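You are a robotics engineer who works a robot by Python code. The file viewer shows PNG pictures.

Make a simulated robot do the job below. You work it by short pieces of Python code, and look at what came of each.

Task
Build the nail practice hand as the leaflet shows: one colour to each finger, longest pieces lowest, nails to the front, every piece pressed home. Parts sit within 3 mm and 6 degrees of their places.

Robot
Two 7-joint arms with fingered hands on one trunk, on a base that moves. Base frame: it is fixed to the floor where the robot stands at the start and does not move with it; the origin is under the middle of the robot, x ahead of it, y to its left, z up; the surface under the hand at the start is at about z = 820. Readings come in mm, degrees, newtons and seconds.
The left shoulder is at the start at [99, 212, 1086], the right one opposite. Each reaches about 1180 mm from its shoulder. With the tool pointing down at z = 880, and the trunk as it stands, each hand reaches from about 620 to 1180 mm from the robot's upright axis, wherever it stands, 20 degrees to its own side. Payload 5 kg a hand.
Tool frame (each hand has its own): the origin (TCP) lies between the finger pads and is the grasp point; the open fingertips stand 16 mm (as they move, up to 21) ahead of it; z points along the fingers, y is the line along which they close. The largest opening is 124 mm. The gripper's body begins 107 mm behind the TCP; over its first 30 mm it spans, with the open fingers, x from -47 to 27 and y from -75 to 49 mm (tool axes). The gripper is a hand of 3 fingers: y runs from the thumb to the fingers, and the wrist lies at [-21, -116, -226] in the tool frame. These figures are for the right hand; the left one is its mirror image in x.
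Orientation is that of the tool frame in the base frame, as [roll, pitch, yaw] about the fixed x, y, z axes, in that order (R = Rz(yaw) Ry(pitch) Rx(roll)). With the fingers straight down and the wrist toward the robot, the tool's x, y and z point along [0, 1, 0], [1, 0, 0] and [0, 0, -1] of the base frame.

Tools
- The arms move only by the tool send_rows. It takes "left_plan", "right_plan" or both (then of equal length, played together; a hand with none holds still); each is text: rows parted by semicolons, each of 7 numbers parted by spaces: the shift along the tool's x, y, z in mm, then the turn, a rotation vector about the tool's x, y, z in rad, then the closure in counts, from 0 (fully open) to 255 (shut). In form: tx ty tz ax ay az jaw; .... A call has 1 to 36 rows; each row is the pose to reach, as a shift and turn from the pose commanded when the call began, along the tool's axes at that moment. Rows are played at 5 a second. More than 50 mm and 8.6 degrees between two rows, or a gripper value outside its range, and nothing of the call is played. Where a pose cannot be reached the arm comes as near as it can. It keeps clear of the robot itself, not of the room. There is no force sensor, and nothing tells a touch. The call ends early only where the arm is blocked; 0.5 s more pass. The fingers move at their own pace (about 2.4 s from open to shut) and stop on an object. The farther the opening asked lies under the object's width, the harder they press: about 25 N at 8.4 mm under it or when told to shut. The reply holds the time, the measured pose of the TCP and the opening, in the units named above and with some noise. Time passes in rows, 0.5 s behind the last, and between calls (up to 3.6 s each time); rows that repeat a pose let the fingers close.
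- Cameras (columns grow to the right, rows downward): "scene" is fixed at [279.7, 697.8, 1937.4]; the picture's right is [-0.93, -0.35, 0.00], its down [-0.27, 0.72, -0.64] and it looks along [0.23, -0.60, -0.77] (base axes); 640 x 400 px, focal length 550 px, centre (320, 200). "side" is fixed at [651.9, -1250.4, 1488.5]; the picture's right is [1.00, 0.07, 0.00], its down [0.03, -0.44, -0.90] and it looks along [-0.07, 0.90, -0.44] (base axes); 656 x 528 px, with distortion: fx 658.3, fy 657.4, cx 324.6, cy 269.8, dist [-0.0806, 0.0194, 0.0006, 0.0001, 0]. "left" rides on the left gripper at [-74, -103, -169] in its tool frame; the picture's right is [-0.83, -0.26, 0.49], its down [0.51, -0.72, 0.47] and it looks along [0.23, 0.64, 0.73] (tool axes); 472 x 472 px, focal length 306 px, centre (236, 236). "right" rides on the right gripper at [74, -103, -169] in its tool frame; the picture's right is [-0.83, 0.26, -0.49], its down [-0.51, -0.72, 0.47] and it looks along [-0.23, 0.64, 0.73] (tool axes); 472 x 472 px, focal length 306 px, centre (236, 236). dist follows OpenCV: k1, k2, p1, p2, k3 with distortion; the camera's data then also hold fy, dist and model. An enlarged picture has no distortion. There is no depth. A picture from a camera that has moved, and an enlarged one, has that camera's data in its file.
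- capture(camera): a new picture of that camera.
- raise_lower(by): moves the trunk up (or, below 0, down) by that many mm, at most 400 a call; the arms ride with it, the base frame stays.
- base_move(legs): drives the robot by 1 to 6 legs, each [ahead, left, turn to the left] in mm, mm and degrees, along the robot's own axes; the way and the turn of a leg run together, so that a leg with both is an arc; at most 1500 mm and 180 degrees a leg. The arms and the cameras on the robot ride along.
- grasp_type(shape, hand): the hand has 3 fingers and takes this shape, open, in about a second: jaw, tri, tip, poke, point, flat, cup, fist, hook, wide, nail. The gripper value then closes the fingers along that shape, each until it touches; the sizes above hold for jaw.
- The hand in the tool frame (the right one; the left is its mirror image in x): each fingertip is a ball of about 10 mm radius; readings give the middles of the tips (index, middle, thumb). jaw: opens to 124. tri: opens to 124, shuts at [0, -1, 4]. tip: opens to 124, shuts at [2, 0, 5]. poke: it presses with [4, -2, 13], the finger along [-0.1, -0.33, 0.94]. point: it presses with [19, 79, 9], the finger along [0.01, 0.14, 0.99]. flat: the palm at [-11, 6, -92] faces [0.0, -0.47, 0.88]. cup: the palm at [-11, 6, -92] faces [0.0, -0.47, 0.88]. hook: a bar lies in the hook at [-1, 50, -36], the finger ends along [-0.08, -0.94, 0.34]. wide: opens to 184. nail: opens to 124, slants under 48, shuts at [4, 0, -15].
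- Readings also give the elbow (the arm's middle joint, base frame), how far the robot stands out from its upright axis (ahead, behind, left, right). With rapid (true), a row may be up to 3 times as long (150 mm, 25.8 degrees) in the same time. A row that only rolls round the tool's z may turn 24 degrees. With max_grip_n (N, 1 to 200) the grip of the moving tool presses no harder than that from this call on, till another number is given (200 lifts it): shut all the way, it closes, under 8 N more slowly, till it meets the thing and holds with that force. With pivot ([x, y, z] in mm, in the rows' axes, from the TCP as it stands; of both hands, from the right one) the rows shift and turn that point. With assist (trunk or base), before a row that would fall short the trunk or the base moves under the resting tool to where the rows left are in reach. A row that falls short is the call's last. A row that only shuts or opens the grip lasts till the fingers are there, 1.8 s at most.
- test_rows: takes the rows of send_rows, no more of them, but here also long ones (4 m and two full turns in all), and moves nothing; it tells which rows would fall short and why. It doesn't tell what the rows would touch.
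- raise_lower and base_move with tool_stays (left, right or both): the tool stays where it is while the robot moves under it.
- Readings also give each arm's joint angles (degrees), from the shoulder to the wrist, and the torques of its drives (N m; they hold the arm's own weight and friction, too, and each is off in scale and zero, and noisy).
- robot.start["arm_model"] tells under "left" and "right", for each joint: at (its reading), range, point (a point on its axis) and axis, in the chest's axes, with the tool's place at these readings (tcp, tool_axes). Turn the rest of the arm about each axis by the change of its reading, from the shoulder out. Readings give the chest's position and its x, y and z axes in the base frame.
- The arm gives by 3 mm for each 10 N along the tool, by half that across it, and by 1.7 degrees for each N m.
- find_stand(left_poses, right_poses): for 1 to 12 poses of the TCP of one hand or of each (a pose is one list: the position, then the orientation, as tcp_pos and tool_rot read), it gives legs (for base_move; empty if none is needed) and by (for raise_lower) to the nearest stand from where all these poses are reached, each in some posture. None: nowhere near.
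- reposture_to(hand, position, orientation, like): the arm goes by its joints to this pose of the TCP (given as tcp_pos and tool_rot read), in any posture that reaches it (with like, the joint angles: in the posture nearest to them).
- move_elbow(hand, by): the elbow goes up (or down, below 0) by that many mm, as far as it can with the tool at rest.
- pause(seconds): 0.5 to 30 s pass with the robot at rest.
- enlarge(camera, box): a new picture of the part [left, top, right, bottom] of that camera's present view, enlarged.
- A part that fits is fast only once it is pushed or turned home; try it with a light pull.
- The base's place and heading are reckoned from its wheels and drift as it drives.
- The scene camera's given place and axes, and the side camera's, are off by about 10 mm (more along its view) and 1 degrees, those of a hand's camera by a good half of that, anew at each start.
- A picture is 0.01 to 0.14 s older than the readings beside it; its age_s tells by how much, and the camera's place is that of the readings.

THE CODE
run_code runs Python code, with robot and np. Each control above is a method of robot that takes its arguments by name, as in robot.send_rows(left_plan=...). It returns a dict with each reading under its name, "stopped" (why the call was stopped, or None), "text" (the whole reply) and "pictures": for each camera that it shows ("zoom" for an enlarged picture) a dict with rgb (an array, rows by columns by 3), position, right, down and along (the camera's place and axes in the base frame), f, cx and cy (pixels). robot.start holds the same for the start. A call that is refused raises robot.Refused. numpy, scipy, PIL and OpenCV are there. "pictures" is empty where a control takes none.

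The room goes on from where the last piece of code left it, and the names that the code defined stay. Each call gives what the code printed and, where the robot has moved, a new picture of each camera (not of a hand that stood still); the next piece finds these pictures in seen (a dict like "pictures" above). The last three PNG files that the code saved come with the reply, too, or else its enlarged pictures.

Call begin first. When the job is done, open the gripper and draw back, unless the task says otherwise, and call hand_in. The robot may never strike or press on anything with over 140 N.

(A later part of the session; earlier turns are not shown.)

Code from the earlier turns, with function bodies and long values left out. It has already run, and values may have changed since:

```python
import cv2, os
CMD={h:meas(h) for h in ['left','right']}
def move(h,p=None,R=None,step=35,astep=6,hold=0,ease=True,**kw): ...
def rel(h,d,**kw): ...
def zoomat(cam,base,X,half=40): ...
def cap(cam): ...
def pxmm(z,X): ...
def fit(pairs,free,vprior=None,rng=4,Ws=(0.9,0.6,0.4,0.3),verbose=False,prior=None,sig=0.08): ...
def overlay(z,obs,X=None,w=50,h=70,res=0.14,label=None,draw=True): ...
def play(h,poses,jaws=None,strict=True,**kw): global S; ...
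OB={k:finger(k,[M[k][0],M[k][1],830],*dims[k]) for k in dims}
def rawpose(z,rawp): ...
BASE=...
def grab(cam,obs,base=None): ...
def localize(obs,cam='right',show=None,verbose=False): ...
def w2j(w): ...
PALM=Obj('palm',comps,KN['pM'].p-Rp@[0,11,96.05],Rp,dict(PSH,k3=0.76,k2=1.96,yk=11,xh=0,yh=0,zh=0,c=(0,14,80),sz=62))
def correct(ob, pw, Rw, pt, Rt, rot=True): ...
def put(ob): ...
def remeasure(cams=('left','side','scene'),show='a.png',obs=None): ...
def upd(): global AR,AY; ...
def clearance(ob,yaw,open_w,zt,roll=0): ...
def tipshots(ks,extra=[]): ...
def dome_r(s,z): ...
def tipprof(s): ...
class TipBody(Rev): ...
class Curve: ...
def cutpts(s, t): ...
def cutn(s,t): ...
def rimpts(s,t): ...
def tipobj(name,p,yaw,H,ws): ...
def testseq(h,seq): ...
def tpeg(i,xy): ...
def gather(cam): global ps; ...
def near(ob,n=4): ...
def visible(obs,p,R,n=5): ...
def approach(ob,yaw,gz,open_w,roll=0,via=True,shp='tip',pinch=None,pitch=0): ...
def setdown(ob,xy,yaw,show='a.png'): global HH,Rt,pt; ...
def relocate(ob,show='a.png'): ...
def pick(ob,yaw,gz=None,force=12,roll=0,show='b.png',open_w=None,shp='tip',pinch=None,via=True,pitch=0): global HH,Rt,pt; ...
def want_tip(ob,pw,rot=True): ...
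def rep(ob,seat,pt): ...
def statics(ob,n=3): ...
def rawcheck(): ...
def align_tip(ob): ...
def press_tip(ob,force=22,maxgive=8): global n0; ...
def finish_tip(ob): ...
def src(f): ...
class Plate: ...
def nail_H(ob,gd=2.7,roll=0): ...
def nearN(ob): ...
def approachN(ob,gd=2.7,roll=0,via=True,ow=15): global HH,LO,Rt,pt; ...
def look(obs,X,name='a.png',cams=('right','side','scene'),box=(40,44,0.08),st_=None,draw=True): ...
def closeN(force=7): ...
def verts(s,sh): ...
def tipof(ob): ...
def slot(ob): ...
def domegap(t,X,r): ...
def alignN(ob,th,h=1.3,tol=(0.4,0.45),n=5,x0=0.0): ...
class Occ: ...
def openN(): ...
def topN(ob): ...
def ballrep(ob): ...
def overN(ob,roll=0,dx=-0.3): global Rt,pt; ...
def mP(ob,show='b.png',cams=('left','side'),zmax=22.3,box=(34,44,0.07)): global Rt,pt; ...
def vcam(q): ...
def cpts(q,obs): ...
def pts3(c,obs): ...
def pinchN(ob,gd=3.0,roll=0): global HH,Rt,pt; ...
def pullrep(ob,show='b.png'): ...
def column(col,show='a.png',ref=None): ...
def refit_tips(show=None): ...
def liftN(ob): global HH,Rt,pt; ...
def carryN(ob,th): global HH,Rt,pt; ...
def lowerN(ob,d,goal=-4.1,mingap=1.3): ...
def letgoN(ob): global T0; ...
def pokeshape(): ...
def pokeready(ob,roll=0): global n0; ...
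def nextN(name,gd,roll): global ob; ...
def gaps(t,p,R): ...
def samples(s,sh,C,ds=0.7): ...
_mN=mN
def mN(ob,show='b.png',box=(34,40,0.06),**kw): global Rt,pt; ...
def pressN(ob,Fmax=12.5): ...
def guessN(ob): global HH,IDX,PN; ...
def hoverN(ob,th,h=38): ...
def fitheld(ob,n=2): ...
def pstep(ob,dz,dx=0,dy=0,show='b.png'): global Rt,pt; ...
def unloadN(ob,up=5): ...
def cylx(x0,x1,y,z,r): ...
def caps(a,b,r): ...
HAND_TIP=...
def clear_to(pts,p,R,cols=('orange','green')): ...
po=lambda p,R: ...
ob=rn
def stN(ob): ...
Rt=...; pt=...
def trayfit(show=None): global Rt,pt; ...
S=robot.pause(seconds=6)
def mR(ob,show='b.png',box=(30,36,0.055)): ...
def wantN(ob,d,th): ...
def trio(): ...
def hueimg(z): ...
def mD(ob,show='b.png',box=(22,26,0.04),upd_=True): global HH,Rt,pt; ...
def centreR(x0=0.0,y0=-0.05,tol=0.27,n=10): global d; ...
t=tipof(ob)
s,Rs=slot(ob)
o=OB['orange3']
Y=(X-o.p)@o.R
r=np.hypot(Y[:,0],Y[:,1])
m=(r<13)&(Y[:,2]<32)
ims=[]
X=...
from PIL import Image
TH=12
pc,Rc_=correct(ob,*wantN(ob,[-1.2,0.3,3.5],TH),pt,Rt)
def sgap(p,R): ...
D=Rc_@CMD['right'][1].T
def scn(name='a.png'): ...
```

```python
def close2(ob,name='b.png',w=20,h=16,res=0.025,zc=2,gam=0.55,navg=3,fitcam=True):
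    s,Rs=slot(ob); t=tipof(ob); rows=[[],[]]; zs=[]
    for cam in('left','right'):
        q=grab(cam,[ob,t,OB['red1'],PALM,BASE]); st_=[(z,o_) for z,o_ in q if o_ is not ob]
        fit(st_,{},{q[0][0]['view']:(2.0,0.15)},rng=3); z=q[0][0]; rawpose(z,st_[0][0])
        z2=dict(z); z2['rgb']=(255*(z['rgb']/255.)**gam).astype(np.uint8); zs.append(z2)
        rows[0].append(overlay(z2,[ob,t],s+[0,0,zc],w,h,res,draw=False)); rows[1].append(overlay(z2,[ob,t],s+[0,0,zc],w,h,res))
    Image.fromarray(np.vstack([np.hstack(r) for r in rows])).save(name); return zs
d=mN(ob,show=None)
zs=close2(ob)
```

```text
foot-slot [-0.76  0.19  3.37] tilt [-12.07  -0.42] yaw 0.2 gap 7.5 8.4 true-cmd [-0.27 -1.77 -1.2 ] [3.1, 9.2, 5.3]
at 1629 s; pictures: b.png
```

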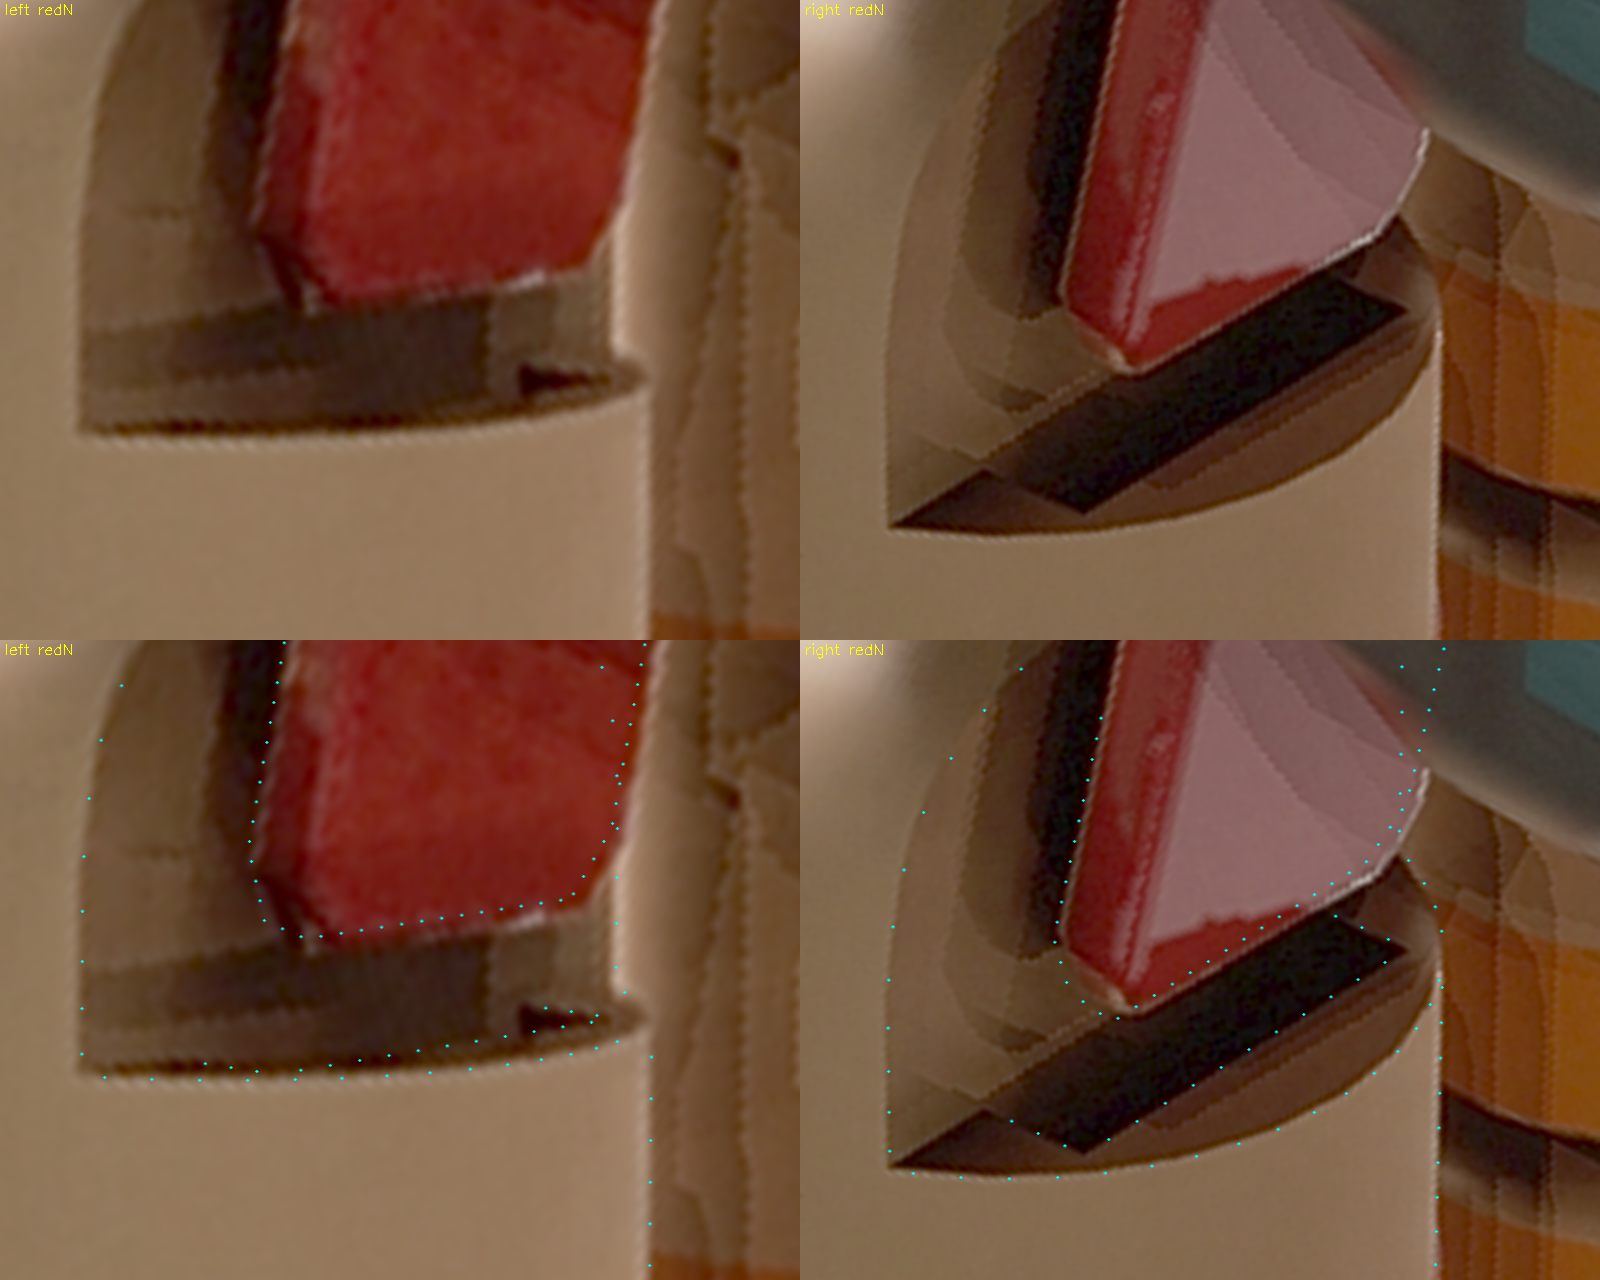

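```python
s,Rs=slot(ob); ob.p=ob.p+Rs@[-0.25,-0.1,-0.25]; HH=(Rt.T@(ob.p-pt),Rt.T@ob.R)
d=mN(ob,show=None)
pc,Rc_=correct(ob,*wantN(ob,[0.1,0,1.3],TH),pt,Rt,rot=False)
move('right',pc,step=2,hold=3); d=mN(ob,show=None)
centreR(x0=0.17,y0=0.0,tol=0.22,n=20)
zs=close2(ob)
```

```text
foot-slot [-1.01  0.08  3.12] tilt [-12.07  -0.42] yaw 0.2 gap 7.5 8.4 true-cmd [-0.26 -1.78 -1.2 ] [3.1, 9.2, 5.3]
  foot-slot [-0.22  0.68  1.21] tilt [-12.08  -0.4 ] yaw 0.2 gap 5.5 6.6 true-cmd [-0.42 -1.03 -1.29] [3.1, 9.2, 5.3]
  foot-slot [-0.02  0.14  1.5 ] tilt [-12.07  -0.39] yaw 0.2 gap 5.8 6.8 true-cmd [-0.47 -1.19 -0.99] [3.1, 9.2, 5.3]
at 1631 s; pictures: scene, side, b.png
```

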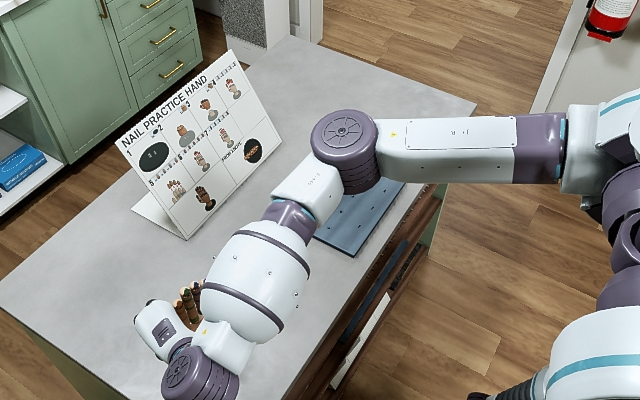

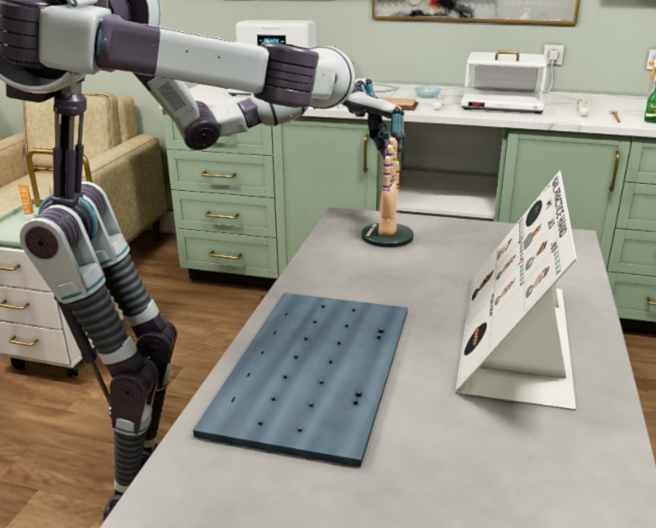

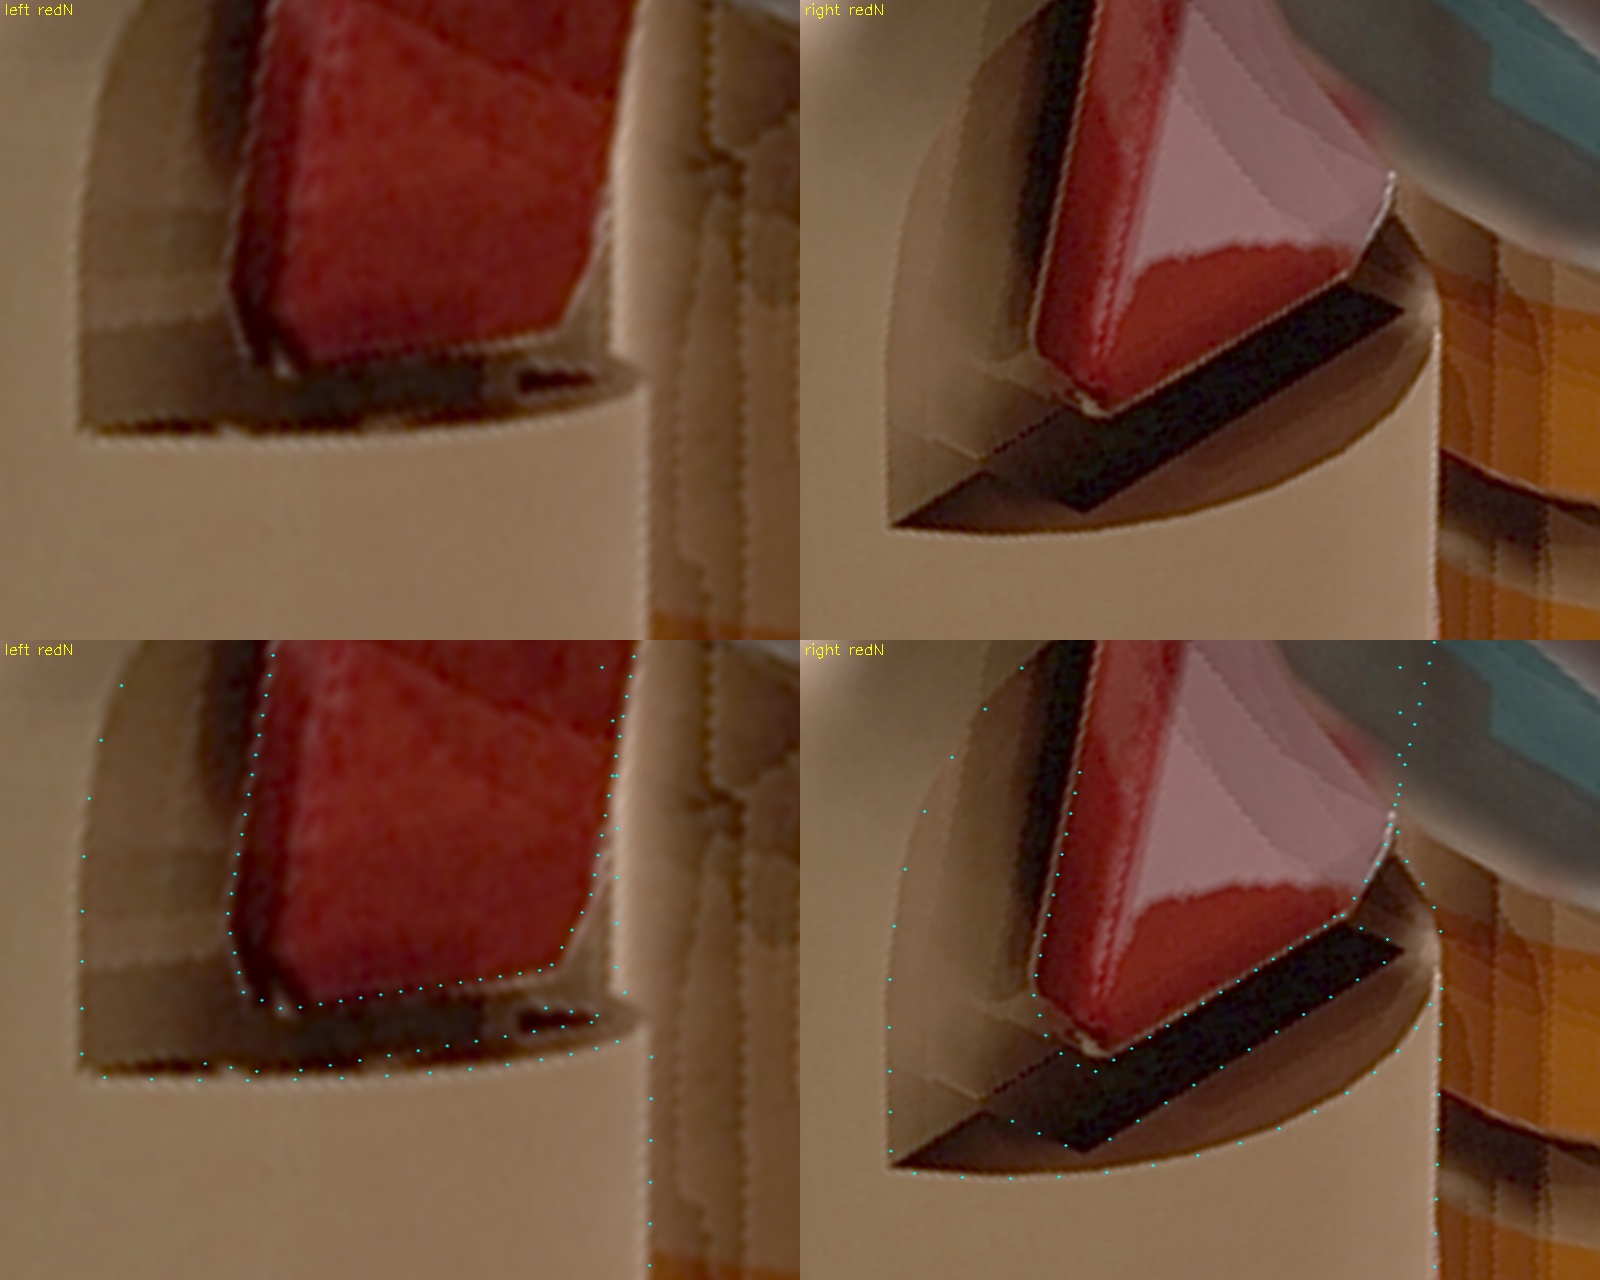

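```python
for dz in (1.4,1.2):
    rel('right',[0,0,-dz],step=1.6,ease=False,hold=3); d=mN(ob,show=None)
zs=close2(ob)
```

```text
foot-slot [-0.01  0.18  0.19] tilt [-12.09  -0.4 ] yaw 0.2 gap 4.5 5.5 true-cmd [-0.45 -1.14 -0.9 ] [3.1, 9.2, 5.3]
  foot-slot [-0.06  0.3  -1.04] tilt [-12.09  -0.41] yaw 0.1 gap 3.3 4.3 true-cmd [-0.46 -1.01 -0.94] [3.1, 9.2, 5.3]
at 1633 s; pictures: scene, side, b.png
```

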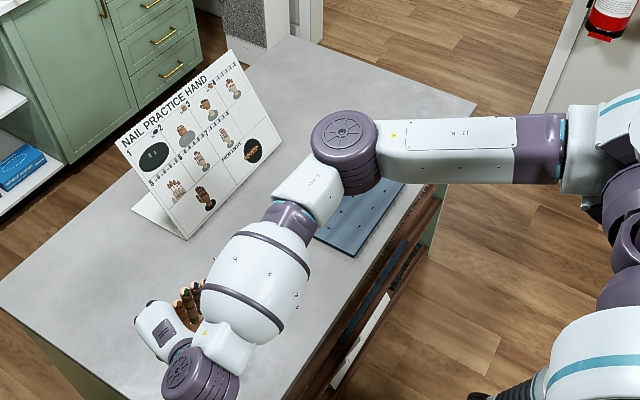

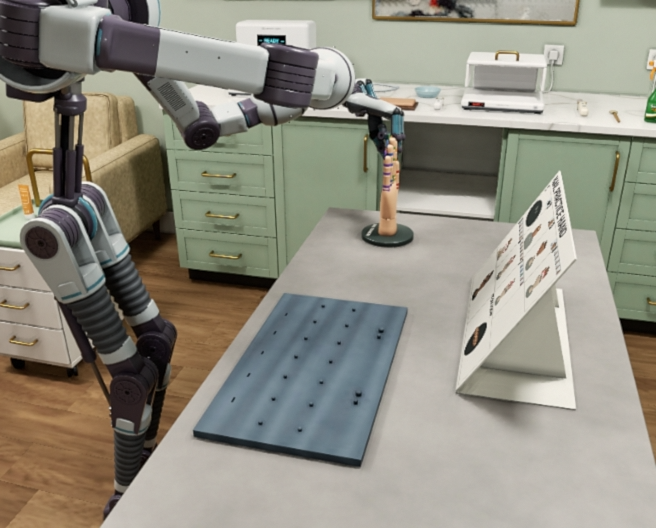

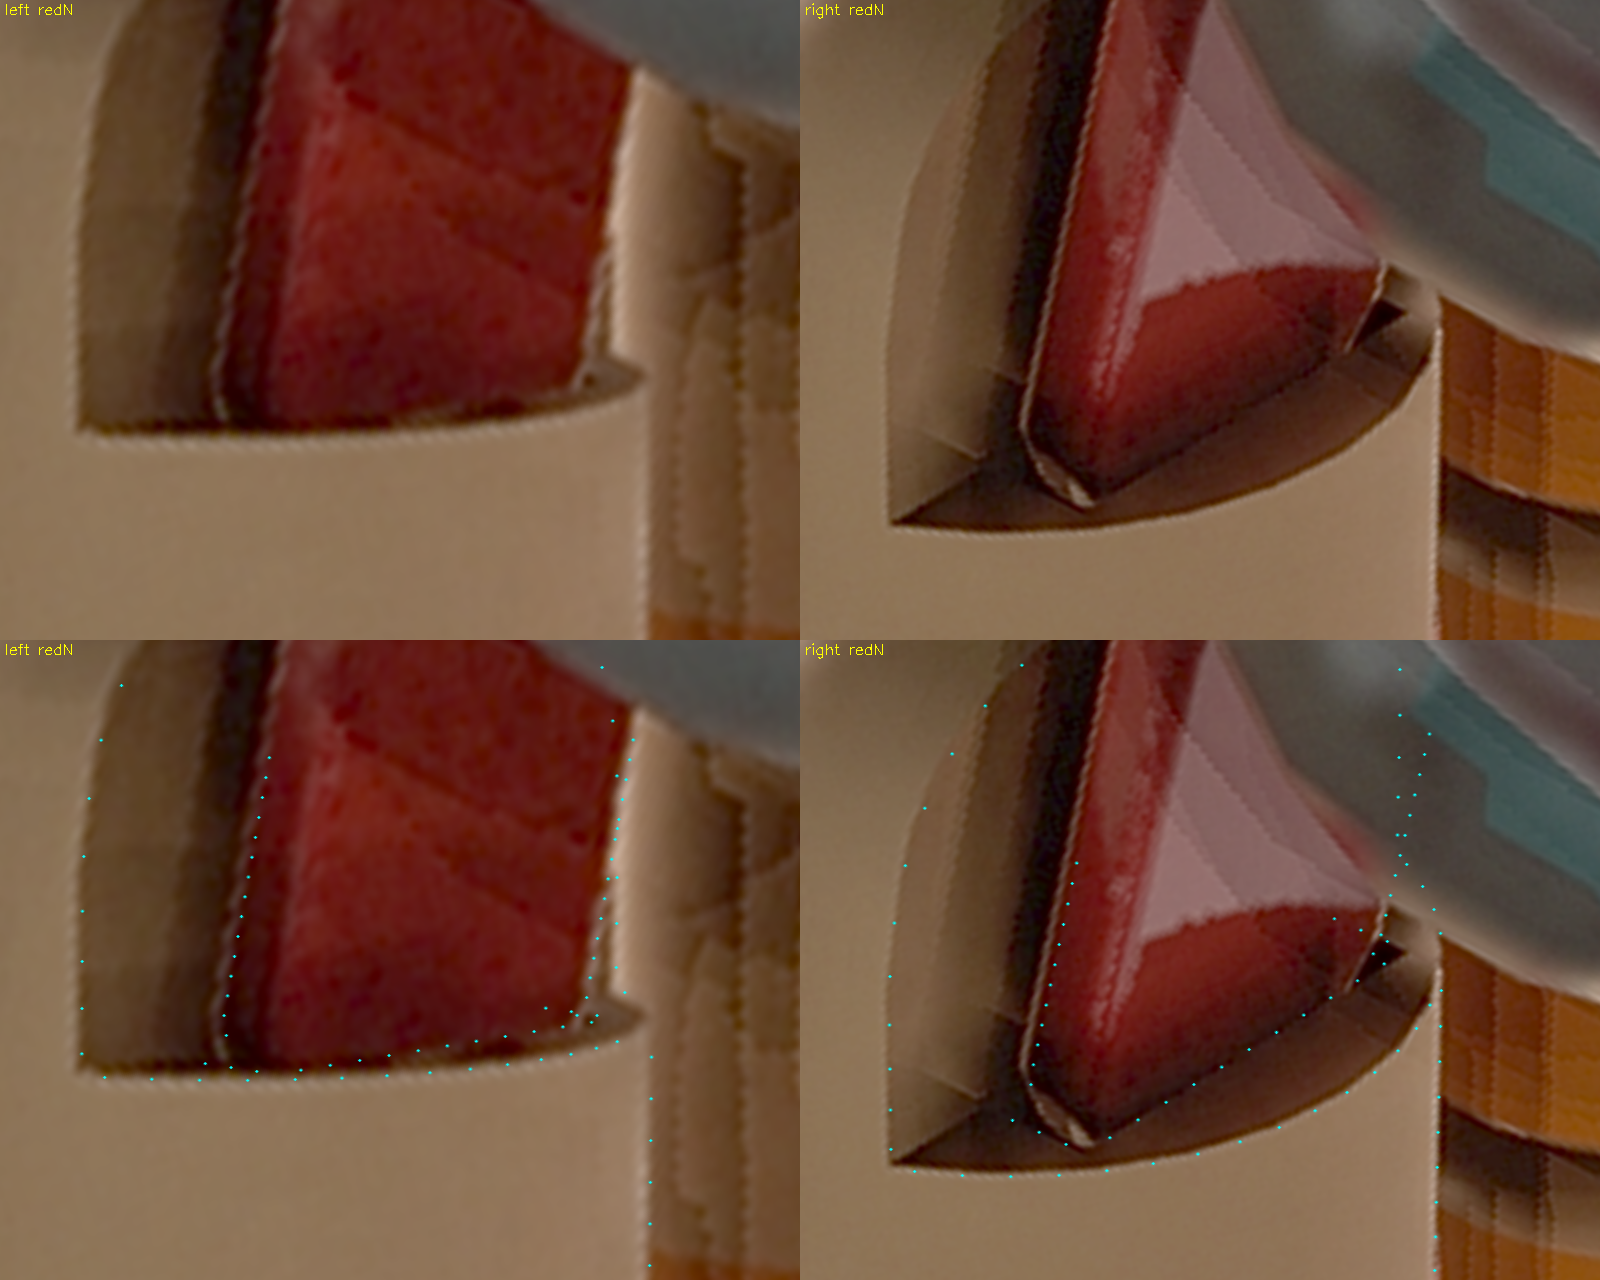

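```python
rel('right',[0,0,-1.15],step=1.6,ease=False,hold=3); d=mN(ob,show=None)
zs=close2(ob,w=30,h=24,res=0.0375,zc=6)
```

```text
foot-slot [-0.14  0.36 -1.67] tilt [-12.11  -0.41] yaw 0.2 gap 2.7 3.7 true-cmd [-0.54 -0.93 -0.42] [3.1, 9.2, 5.3]
at 1634 s; pictures: scene, side, b.png
```

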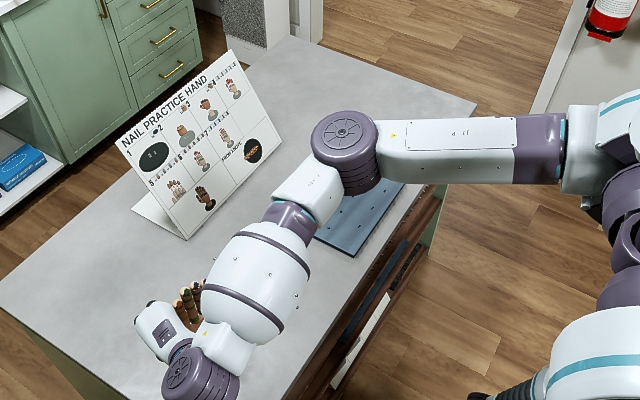

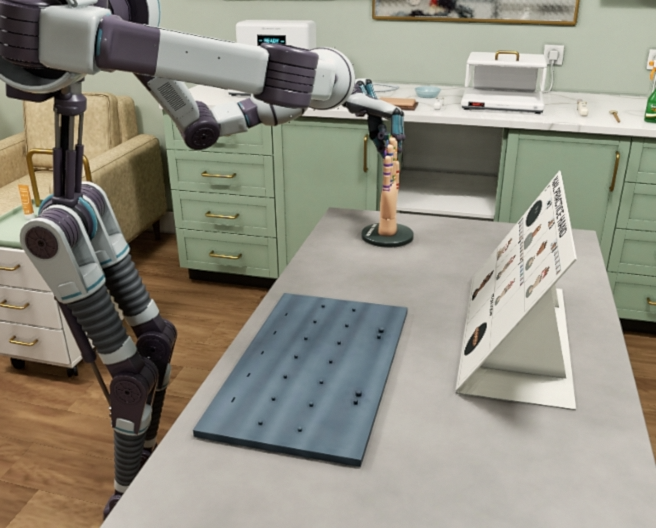

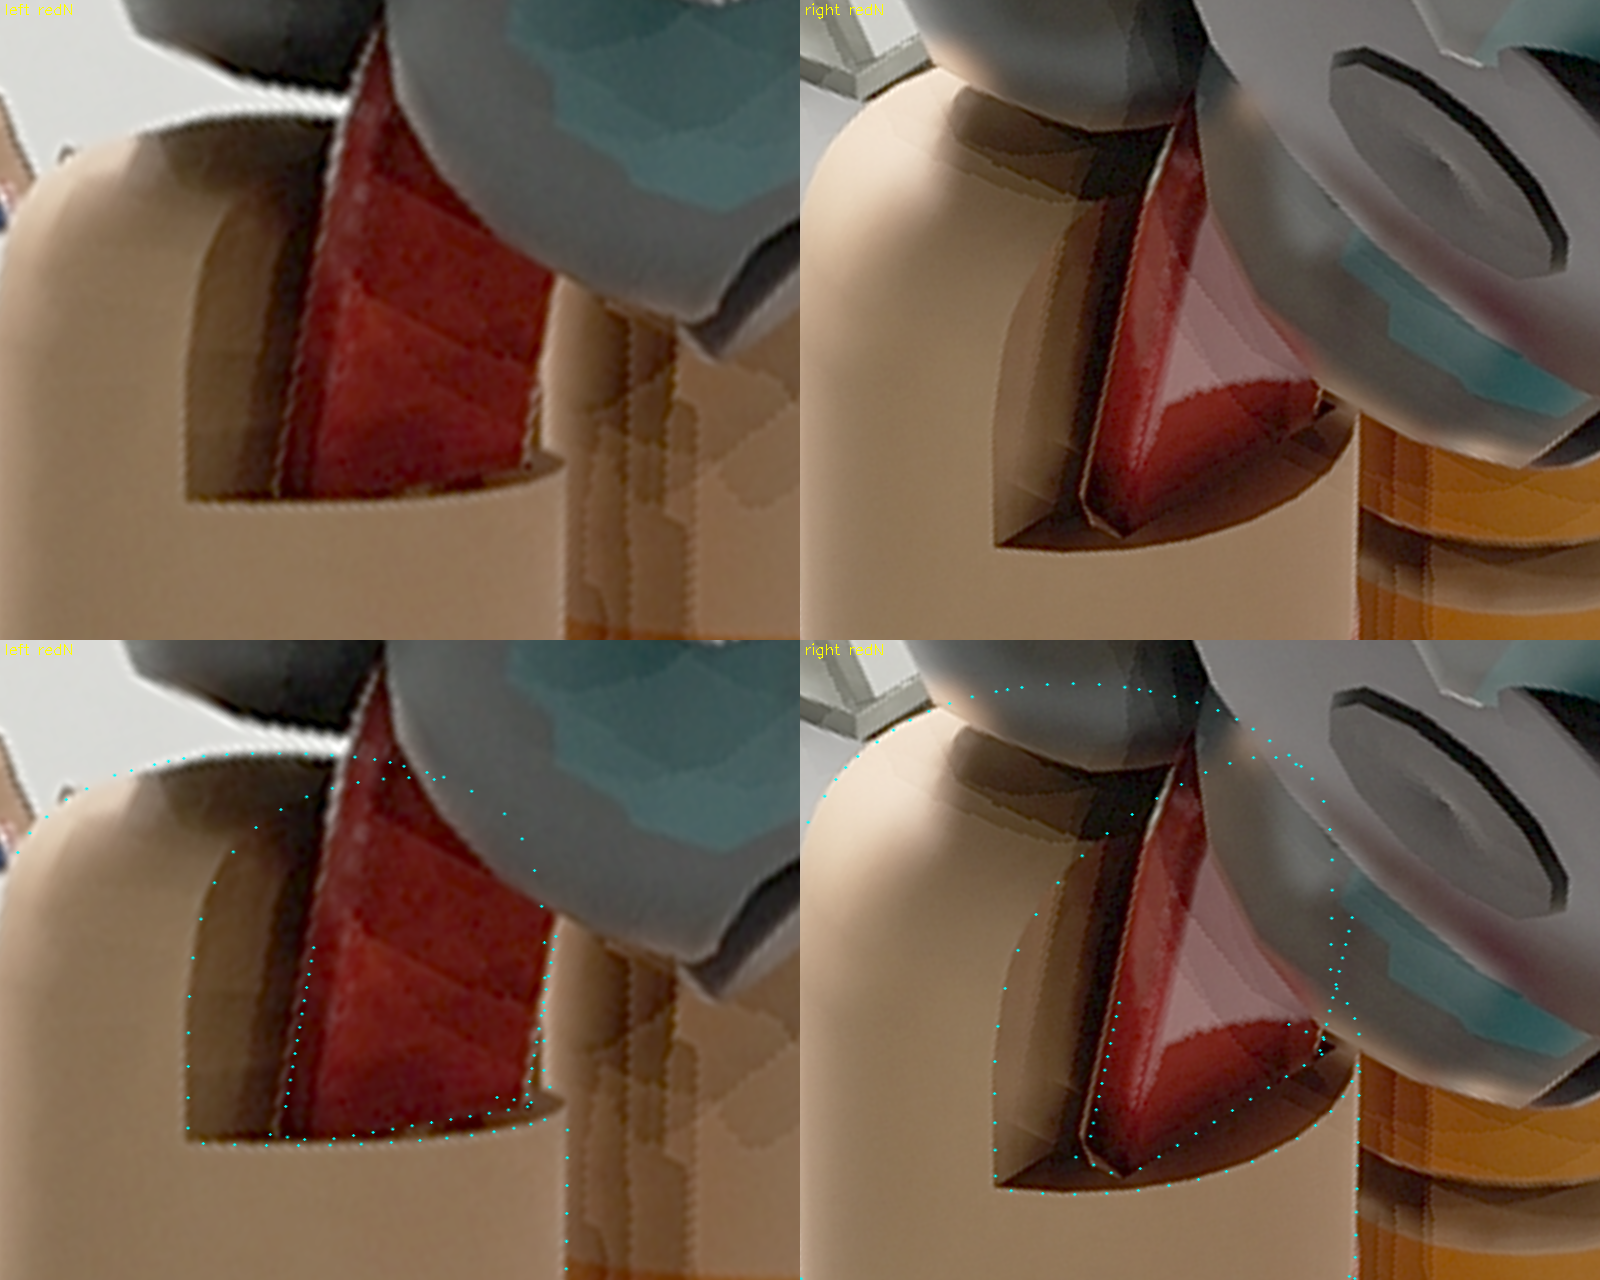

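```python
print(S['right_grip_width'])
play('right',[CMD['right']]*7,[w2j(w) for w in(0.5,0.5,4,4,4,4,4)])
print(S['right_grip_width'],S['right_fingertips'])
d=mN(ob,show=None)
zs=close2(ob,w=40,h=32,res=0.05,zc=9)
```

```text
0.2
3.6 [[3.2, 9.8, 5.0], [-14.1, -3.6, -71.1], [0.1, -11.6, 2.7]]
  foot-slot [-0.06  0.31 -2.  ] tilt [-12.07  -0.41] yaw 0.2 gap 2.3 3.3 true-cmd [-0.44 -1.   -0.74] [3.2, 9.8, 5.0]
at 1635 s; pictures: scene, right, side, b.png
```

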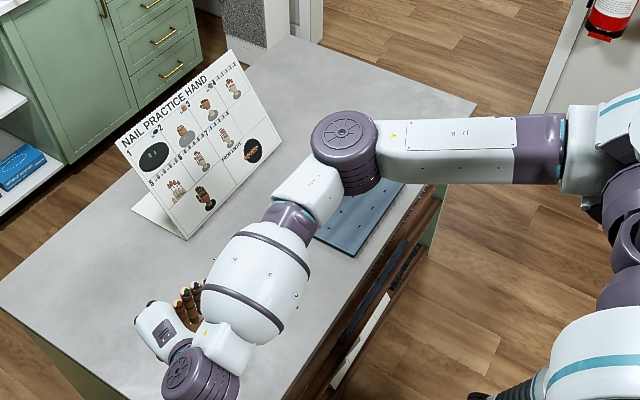

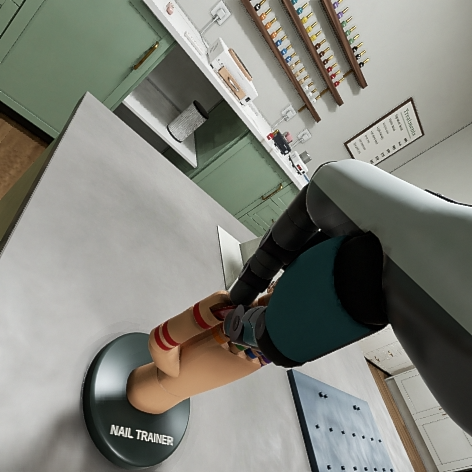

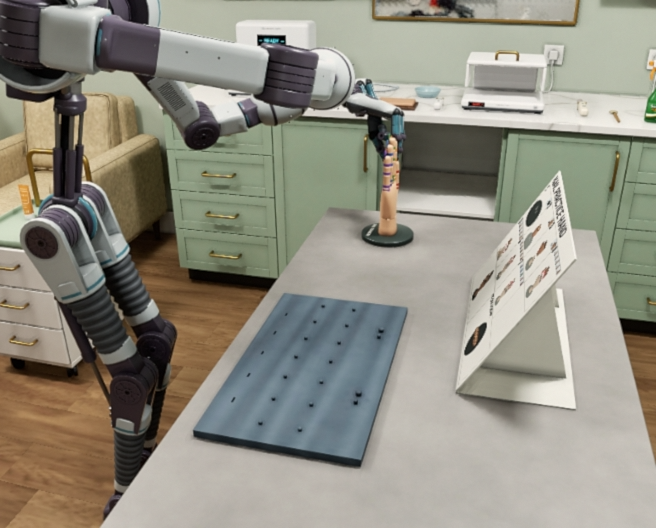

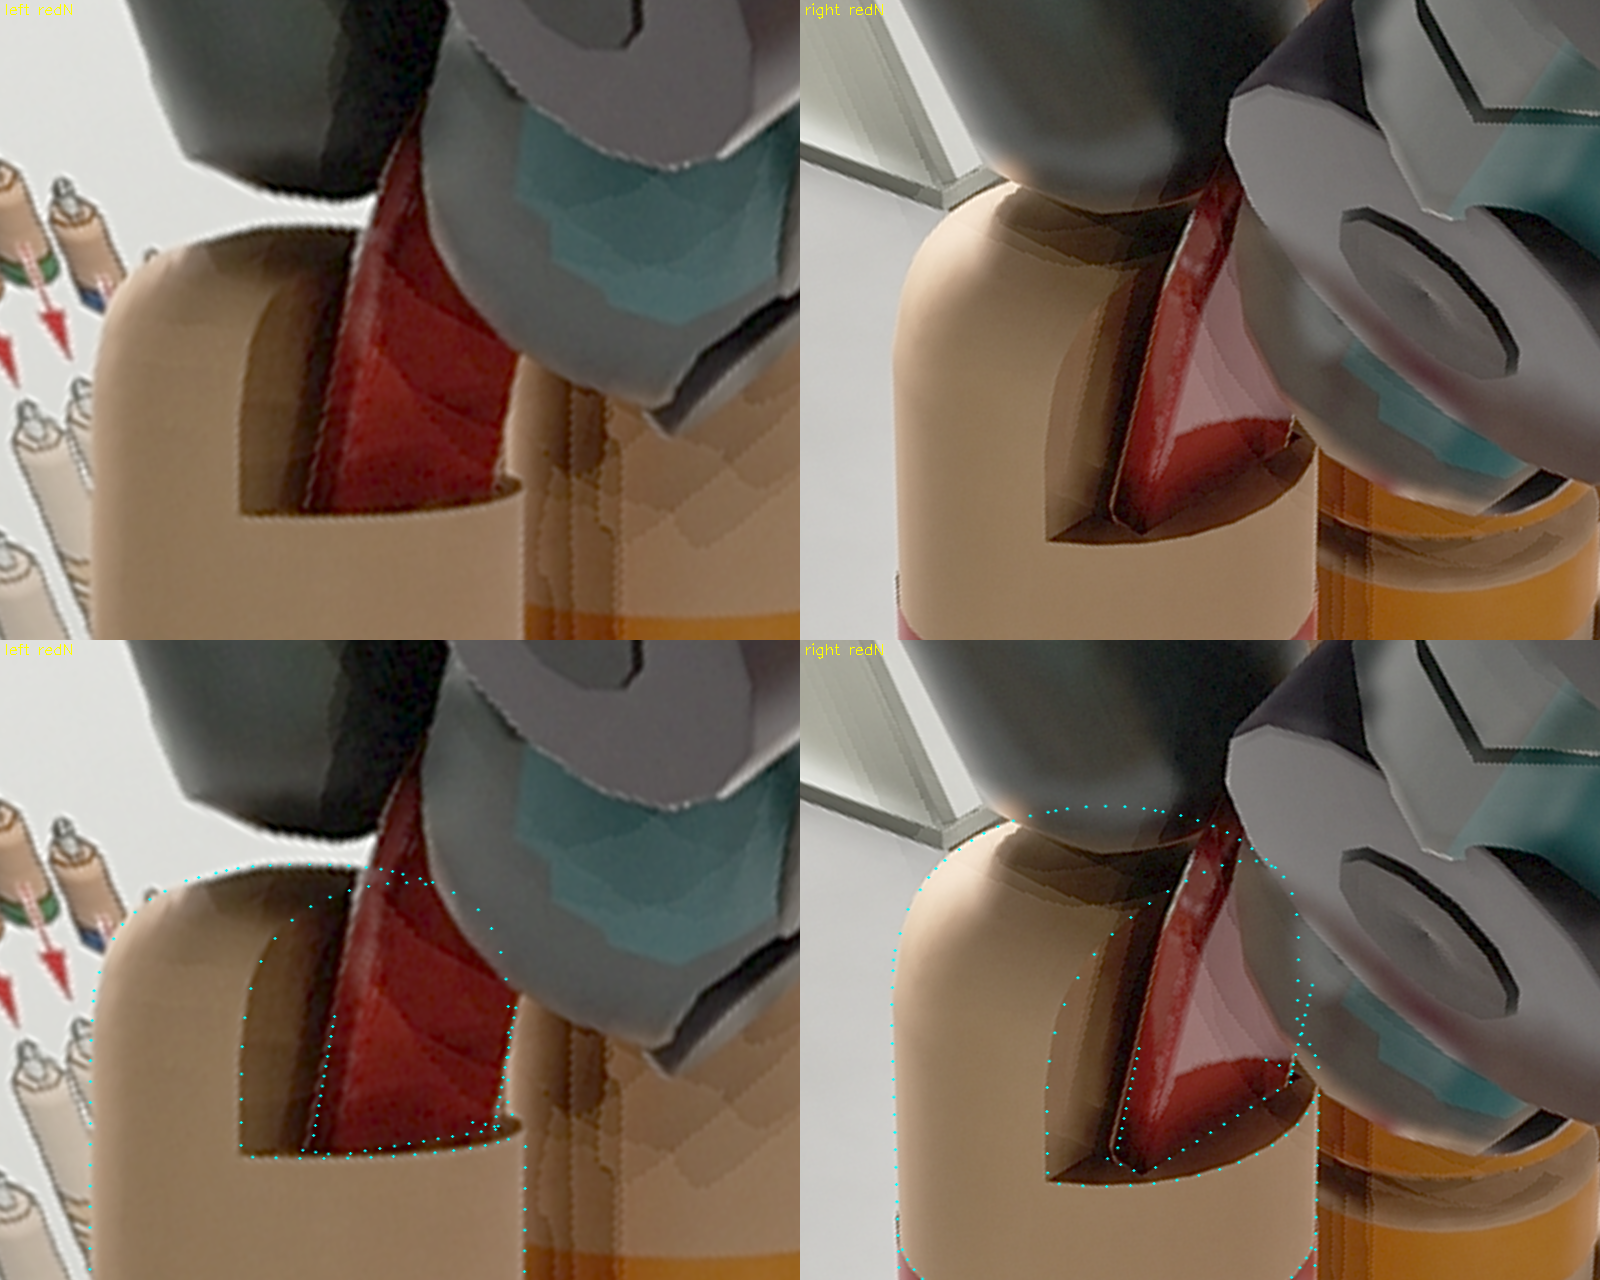

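```python
s,Rs=slot(ob)
rel('right',Rs@[3.0,-0.3,1.0],step=1.5,ease=False,hold=3)
d=mN(ob,show=None)
zs=close2(ob,w=40,h=32,res=0.05,zc=9)
```

```text
foot-slot [ 2.89 -0.45 -1.9 ] tilt [-12.05  -0.43] yaw 0.2 gap 2.1 3.6 true-cmd [-0.59 -1.44 -1.64] [2.5, 10.8, 5.0]
at 1637 s; pictures: scene, side, b.png
```

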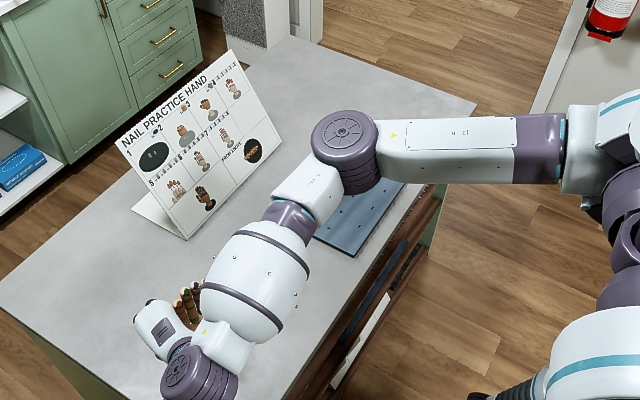

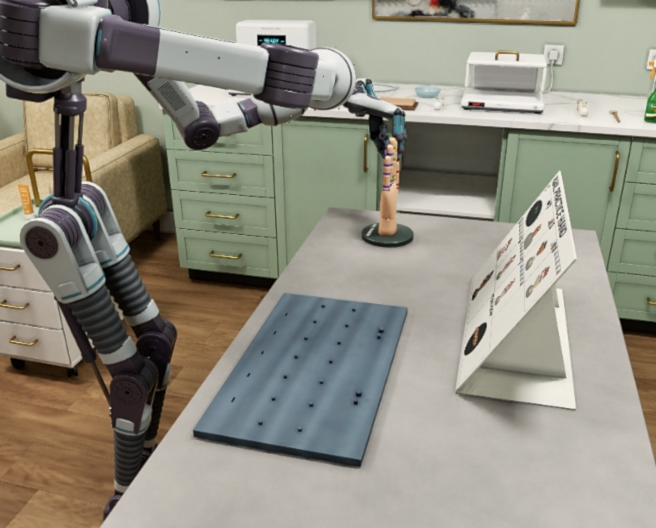

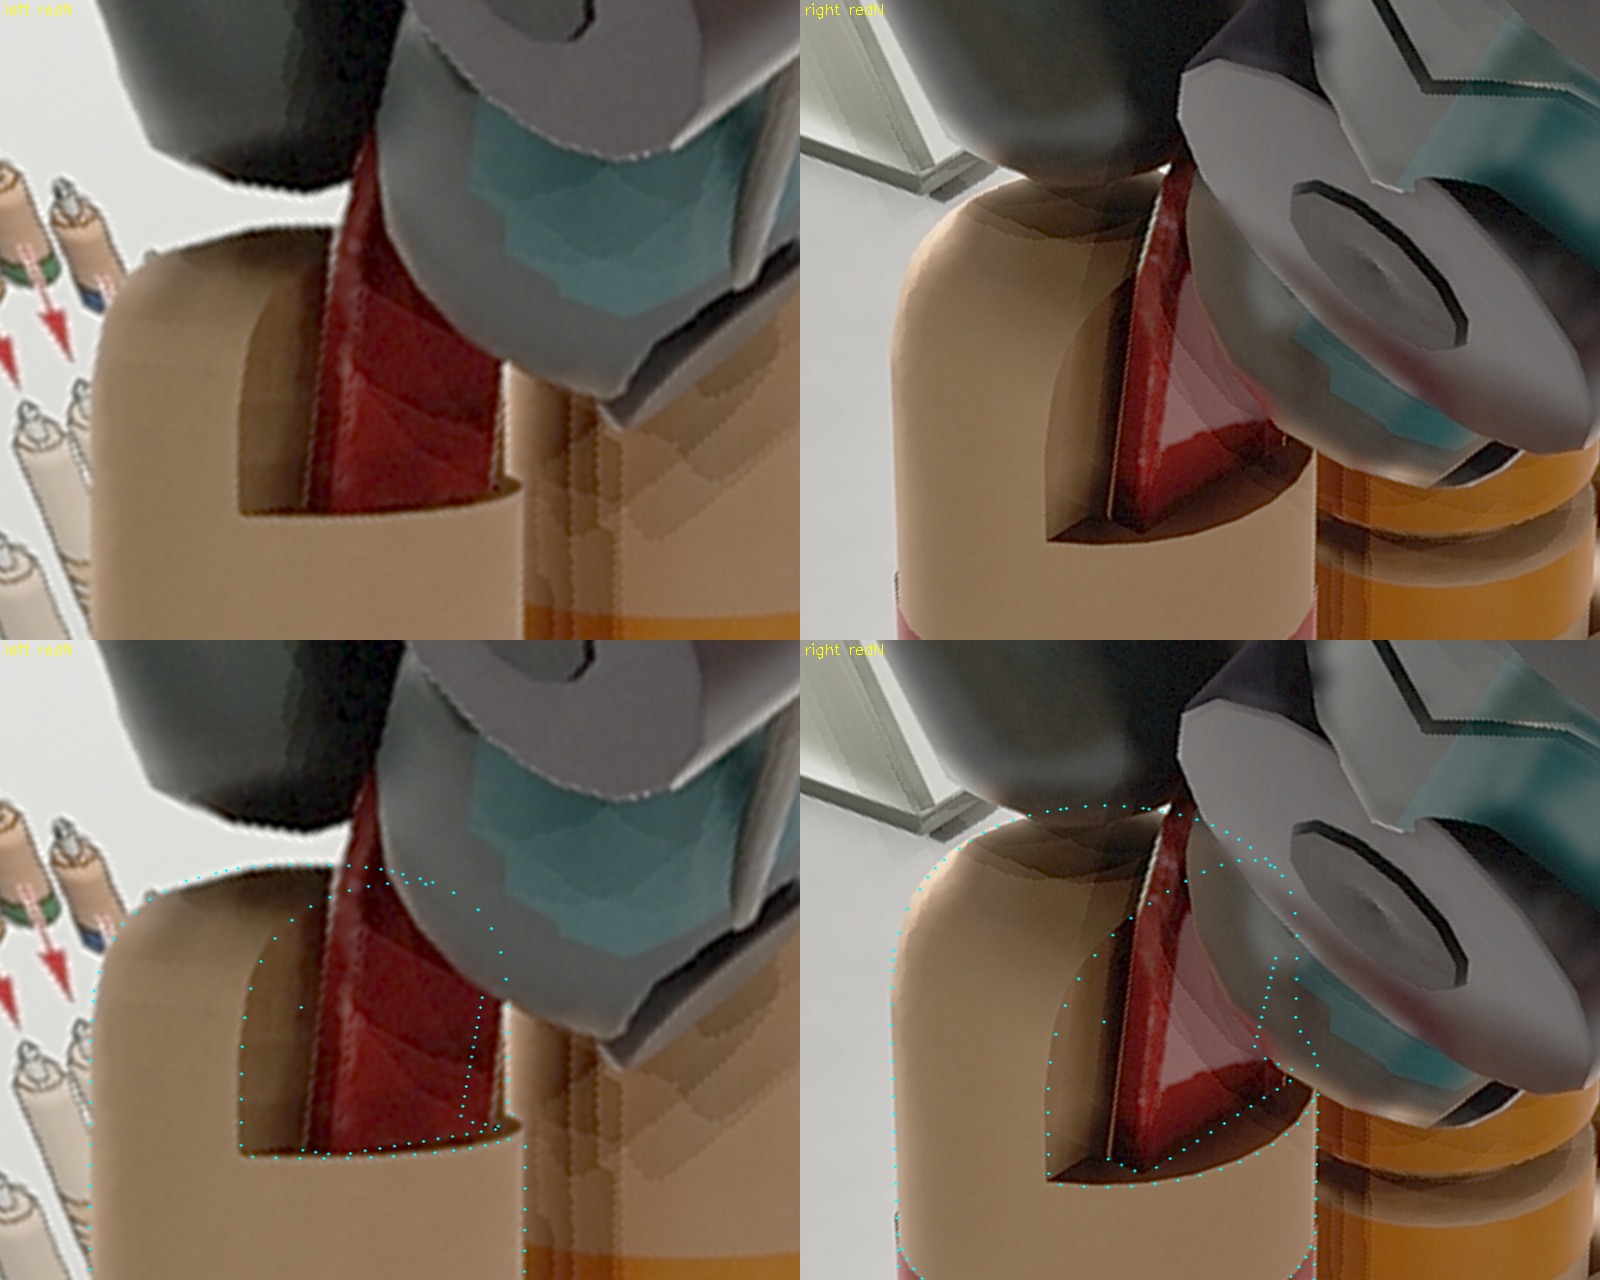

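```python
rel('right',Rs@[2.3,0.3,0.8],step=1.3,ease=False,hold=3)
d=mN(ob,show=None)
ob.p=s+Rs@[0,0,-4.3]; ob.R=Rs.copy(); ob.sh['zmin']=4.5
zs=close2(ob,w=40,h=32,res=0.05,zc=9)
```

```text
foot-slot [ 4.98 -0.57 -0.8 ] tilt [-12.15  -0.47] yaw 0.3 gap 3.4 5.2 true-cmd [-0.95 -1.81 -1.36] [2.5, 10.8, 5.0]
at 1638 s; pictures: scene, side, b.png
```

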